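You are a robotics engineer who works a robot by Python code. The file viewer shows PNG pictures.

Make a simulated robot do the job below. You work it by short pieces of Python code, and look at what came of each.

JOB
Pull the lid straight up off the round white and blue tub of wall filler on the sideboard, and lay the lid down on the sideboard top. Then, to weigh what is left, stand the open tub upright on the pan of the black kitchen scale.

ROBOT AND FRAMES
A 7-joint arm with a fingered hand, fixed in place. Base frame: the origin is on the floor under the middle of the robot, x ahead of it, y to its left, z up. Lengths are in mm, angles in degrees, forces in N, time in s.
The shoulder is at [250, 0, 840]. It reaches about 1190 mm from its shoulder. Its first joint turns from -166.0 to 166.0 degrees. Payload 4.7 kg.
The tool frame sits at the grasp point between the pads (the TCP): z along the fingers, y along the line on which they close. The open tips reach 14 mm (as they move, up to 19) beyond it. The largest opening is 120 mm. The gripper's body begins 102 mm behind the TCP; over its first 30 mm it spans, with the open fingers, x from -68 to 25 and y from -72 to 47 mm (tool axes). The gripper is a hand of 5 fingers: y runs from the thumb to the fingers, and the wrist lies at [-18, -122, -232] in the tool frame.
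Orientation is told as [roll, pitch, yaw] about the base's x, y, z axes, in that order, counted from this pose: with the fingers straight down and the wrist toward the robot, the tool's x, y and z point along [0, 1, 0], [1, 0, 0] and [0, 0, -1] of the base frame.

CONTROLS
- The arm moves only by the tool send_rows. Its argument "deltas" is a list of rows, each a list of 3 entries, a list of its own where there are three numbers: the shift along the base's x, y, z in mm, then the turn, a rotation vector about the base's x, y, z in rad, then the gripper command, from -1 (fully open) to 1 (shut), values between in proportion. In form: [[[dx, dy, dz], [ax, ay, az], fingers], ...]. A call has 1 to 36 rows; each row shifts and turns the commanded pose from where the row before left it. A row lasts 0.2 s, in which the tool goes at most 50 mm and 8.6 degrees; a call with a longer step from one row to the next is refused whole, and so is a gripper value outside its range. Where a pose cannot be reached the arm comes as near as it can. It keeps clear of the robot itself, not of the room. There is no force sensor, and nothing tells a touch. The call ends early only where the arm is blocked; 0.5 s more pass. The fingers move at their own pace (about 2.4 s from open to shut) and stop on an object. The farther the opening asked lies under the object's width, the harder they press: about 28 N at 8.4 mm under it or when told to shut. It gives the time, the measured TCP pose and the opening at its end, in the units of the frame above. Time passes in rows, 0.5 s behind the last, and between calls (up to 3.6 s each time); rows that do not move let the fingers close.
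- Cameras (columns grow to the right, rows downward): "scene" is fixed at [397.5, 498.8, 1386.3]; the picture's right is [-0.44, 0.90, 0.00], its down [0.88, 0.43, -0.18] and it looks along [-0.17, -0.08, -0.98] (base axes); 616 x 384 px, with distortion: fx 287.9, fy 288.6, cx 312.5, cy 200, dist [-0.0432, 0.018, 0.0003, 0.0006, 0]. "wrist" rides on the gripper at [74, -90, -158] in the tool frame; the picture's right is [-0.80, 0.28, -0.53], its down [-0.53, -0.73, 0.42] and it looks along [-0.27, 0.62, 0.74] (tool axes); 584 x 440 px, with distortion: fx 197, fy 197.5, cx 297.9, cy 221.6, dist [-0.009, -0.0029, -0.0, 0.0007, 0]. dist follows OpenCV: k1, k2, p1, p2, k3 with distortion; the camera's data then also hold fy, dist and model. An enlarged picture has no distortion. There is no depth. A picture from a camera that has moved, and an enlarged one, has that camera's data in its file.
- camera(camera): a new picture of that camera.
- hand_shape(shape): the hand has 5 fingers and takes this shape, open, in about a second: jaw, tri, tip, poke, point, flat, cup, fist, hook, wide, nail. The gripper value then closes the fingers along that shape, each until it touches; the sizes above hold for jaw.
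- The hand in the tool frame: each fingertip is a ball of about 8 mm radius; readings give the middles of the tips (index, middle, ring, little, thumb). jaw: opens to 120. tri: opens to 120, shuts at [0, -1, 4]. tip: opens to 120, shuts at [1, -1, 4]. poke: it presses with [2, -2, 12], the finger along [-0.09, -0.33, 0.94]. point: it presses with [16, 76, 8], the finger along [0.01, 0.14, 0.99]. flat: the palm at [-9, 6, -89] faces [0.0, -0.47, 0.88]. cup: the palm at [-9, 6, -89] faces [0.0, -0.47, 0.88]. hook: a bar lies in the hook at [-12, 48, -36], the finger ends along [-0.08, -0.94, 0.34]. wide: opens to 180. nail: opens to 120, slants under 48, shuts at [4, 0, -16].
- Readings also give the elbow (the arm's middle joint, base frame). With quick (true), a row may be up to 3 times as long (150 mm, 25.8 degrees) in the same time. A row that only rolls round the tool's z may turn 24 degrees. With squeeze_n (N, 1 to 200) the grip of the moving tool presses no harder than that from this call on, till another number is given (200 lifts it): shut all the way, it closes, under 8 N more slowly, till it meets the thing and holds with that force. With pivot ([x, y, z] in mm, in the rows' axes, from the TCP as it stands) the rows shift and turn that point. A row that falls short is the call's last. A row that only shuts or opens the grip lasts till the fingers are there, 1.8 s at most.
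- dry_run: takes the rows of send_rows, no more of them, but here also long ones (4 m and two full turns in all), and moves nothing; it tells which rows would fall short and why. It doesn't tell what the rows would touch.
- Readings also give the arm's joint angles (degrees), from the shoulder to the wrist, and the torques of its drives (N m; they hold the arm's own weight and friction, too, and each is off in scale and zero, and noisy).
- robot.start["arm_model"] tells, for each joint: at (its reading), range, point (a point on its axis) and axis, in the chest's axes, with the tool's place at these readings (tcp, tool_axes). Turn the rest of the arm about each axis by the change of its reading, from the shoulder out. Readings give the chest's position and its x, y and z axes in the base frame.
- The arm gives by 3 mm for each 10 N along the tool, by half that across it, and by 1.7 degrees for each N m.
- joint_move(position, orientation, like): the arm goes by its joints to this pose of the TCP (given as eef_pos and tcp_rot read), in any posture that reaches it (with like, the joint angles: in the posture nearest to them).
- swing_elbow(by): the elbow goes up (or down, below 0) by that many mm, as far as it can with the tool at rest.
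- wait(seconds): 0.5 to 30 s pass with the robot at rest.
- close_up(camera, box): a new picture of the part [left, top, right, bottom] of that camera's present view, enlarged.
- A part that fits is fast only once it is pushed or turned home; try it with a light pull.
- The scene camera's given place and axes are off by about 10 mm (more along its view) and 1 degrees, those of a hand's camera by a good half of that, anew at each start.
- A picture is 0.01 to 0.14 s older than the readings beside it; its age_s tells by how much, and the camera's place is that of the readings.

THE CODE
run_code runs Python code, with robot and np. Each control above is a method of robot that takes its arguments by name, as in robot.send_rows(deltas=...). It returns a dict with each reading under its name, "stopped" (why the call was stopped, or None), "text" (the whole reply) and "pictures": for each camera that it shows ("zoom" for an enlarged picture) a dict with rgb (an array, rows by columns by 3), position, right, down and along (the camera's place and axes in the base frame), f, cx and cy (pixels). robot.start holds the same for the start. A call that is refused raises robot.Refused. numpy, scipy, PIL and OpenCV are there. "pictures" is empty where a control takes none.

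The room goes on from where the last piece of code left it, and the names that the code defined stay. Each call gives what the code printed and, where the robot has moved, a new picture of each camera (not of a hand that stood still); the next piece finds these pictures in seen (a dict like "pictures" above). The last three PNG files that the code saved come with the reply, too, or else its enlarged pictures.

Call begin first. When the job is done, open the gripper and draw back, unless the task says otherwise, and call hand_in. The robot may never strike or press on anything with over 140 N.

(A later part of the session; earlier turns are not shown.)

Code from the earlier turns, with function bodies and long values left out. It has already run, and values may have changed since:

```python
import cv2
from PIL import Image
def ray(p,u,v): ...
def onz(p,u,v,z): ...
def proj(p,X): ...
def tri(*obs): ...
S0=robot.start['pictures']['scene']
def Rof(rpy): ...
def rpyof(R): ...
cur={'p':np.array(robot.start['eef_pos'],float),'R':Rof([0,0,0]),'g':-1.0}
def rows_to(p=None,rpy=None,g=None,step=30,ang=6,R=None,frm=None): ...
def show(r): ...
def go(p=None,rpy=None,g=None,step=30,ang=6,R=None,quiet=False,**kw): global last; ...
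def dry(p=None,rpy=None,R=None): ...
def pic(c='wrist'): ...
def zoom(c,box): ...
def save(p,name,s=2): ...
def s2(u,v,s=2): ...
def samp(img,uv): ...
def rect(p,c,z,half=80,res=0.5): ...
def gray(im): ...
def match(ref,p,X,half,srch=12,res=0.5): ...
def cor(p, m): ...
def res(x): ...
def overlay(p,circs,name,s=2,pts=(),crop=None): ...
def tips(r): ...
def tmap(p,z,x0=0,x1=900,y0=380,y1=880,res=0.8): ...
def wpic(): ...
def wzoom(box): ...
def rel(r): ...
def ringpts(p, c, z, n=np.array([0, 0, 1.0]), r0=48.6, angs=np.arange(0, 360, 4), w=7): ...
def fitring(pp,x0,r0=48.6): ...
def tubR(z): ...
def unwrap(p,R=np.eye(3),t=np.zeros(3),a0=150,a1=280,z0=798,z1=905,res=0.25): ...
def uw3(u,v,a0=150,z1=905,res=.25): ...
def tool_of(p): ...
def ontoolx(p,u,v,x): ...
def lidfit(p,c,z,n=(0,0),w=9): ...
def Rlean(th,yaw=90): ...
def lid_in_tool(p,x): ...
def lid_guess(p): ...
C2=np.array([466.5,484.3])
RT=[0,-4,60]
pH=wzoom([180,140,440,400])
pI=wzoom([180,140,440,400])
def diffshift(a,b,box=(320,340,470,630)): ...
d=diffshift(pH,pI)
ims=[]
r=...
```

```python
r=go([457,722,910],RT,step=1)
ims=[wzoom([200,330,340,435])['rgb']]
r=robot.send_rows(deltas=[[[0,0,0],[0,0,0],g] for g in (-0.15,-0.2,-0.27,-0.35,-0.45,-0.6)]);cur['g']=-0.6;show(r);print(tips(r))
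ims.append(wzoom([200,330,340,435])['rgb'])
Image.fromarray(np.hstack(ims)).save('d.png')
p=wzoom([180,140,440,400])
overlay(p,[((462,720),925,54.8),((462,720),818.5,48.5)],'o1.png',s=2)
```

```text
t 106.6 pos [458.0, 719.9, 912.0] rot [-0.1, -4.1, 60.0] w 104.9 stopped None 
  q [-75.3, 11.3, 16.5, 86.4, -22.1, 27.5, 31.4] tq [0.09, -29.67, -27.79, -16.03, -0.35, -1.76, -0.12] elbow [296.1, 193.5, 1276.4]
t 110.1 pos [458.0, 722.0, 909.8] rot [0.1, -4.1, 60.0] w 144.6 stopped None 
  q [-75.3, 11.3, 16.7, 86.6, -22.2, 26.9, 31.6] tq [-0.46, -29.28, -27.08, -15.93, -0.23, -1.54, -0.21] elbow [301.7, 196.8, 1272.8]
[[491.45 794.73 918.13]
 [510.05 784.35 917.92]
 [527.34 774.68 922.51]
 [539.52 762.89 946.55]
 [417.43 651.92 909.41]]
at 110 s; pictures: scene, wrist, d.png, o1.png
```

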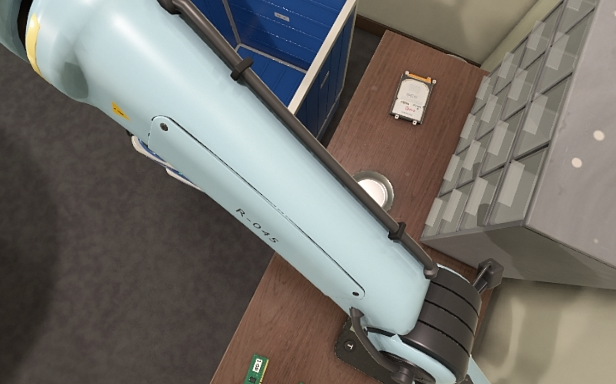

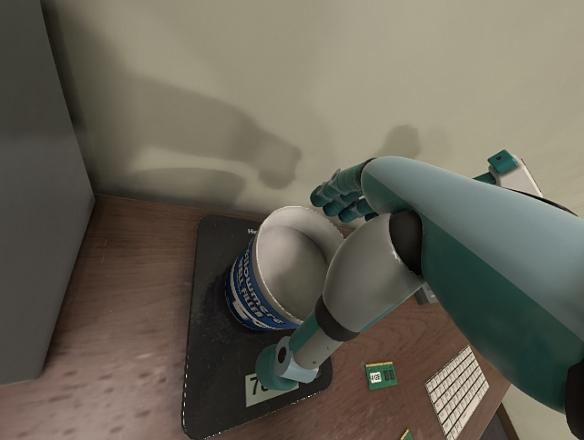

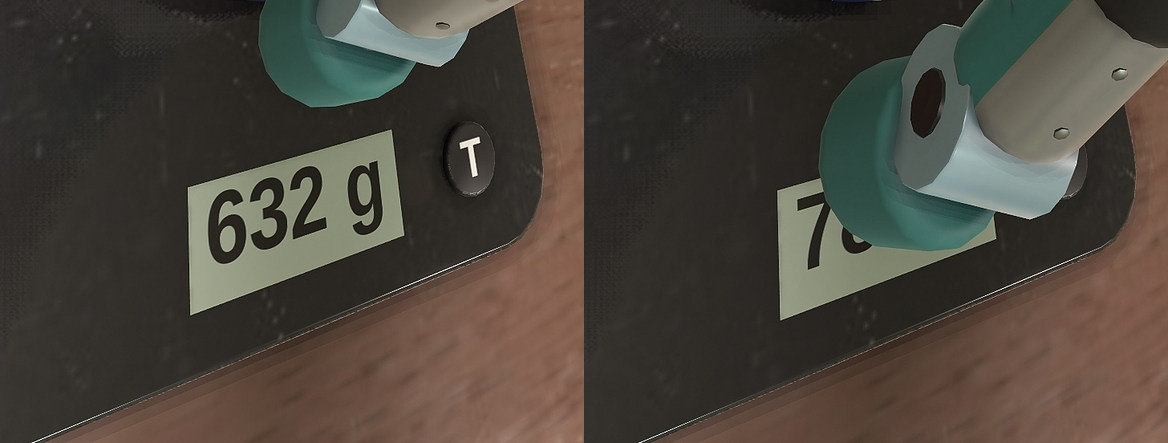

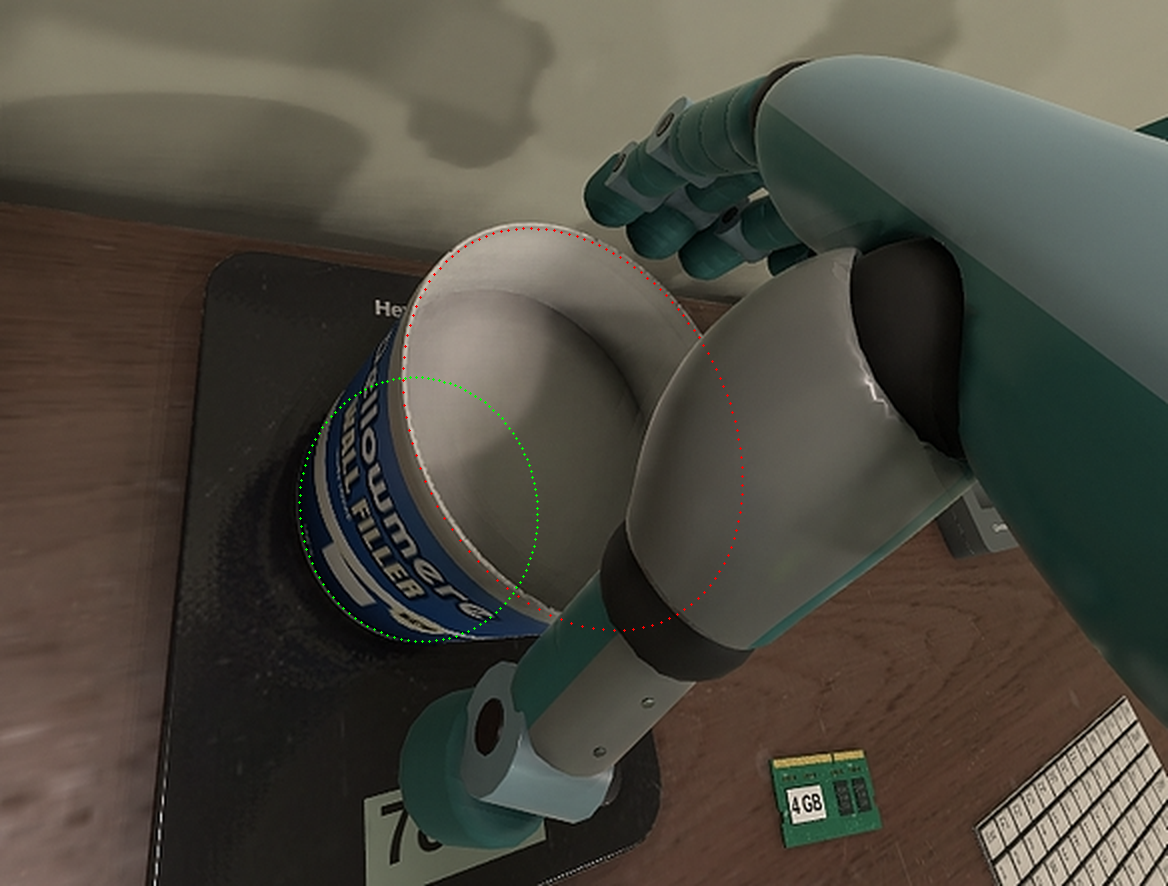

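```python
go([457,722,965],RT,step=10,quiet=True)
go([470,520,975],RT,step=25,quiet=True)
r=go([480,330,1000],[0,0,60],step=25)
r=go(g=-1,quiet=True)
r=robot.wait(seconds=2);show(r)
f1=zoom('scene',[260,170,500,384]);save(f1,'f1.png')
f2=wzoom([120,50,360,260]);save(f2,'f2.png')
S1=pic('scene')
dd=np.abs(cv2.GaussianBlur(S1['rgb'],(0,0),1).astype(int)-cv2.GaussianBlur(S0['rgb'],(0,0),1).astype(int)).sum(2)
Image.fromarray(np.clip(dd*2,0,255).astype(np.uint8)).resize((1232,768)).save('f3.png')
```

```text
t 116.5 pos [479.9, 327.9, 997.7] rot [-0.1, -0.3, 60.1] w 144.8 stopped None 
  q [-49.3, -27.4, 9.2, 123.1, 10.4, 38.6, -16.8] tq [-0.82, -3.24, -15.45, -16.33, 0.41, -1.41, -0.19] elbow [152.1, -113.5, 1301.2]
t 119.6 pos [480.3, 327.5, 997.4] rot [-0.1, -0.2, 60.1] w 179.8 stopped None 
  q [-49.3, -27.3, 9.2, 123.1, 10.2, 38.7, -16.7] tq [0.11, -3.37, -15.87, -16.11, 0.51, -1.6, -0.19] elbow [155.3, -112.3, 1303.8]
at 120 s; pictures: scene, wrist, f1.png, f2.png, f3.png
```

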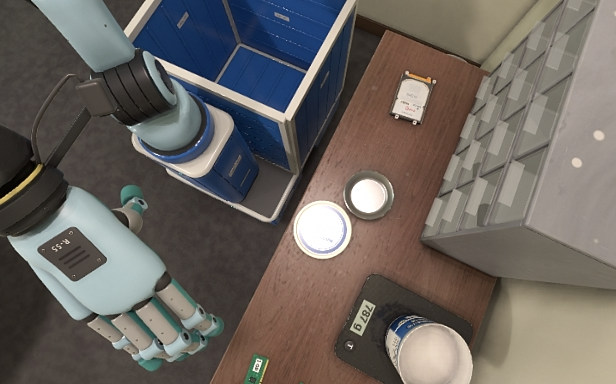

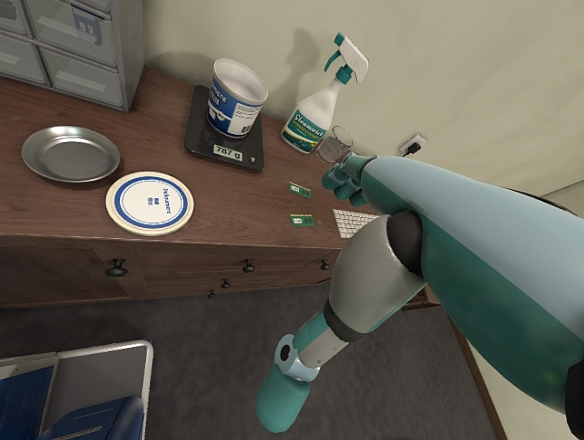

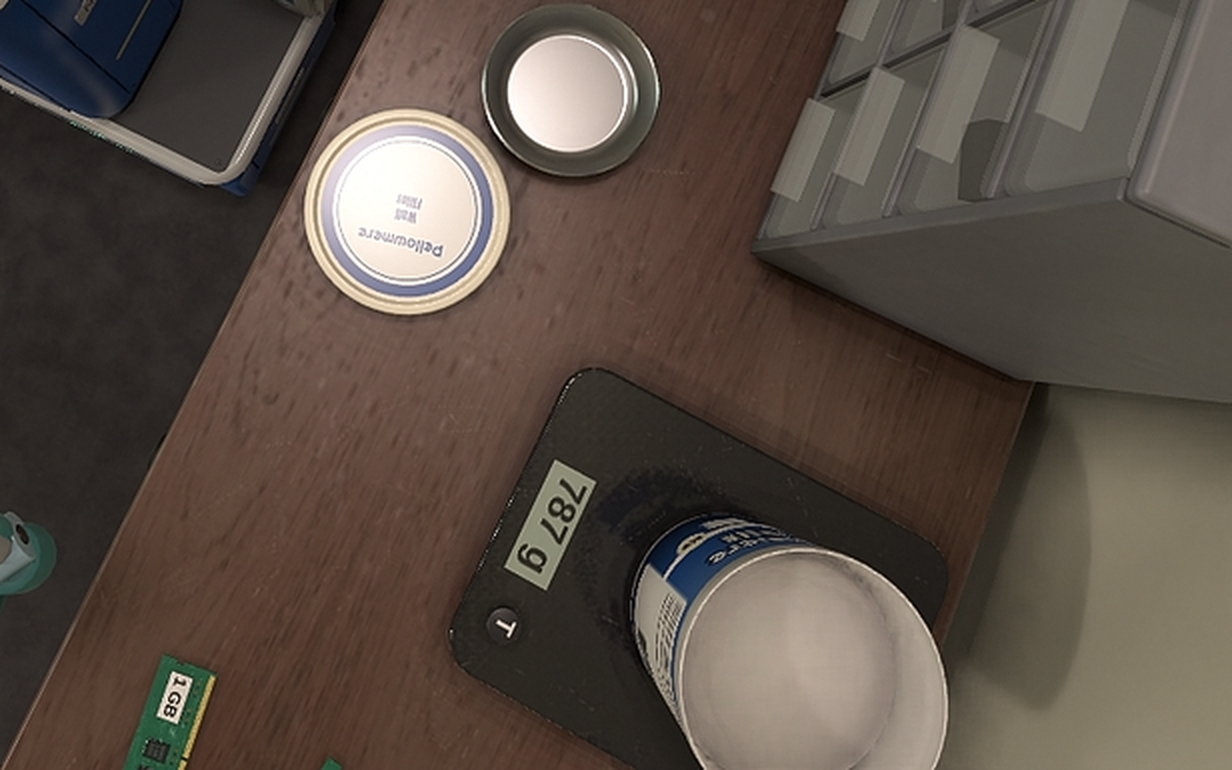

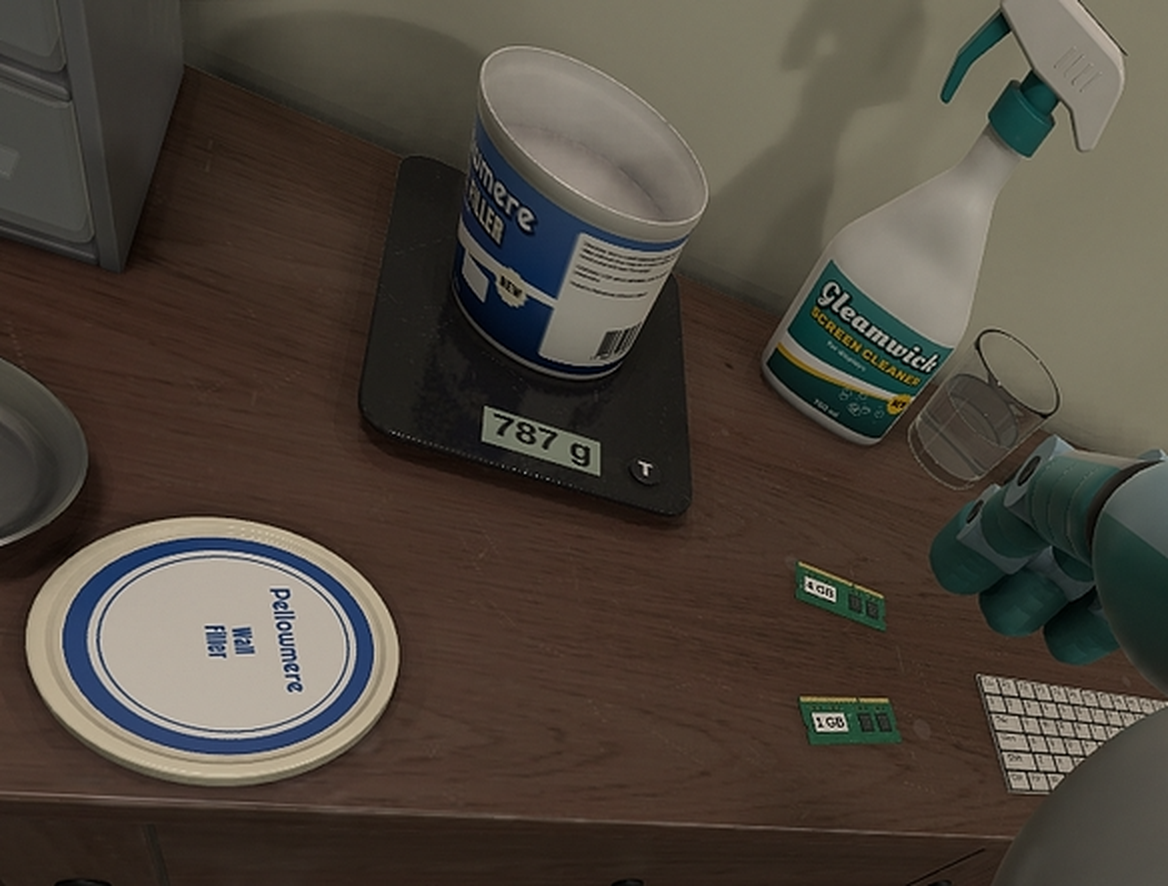

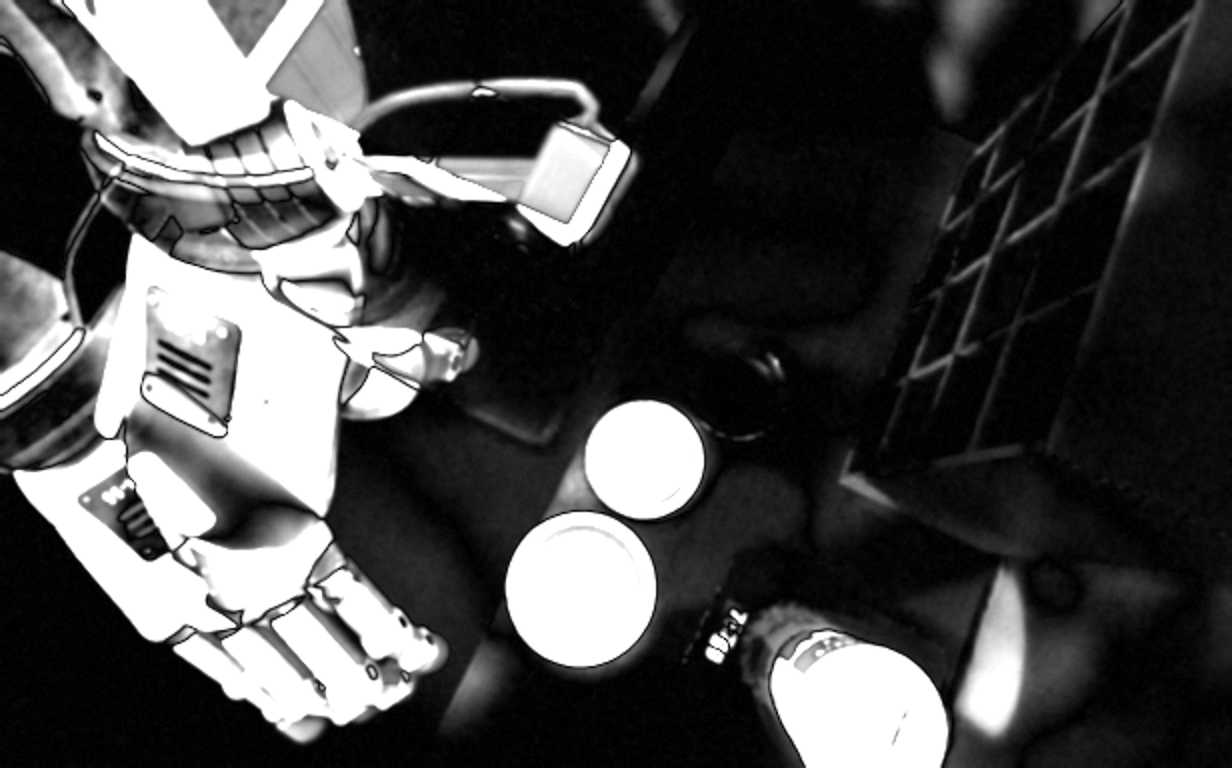

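Request:
hand_in()

```text
Handed in.
```

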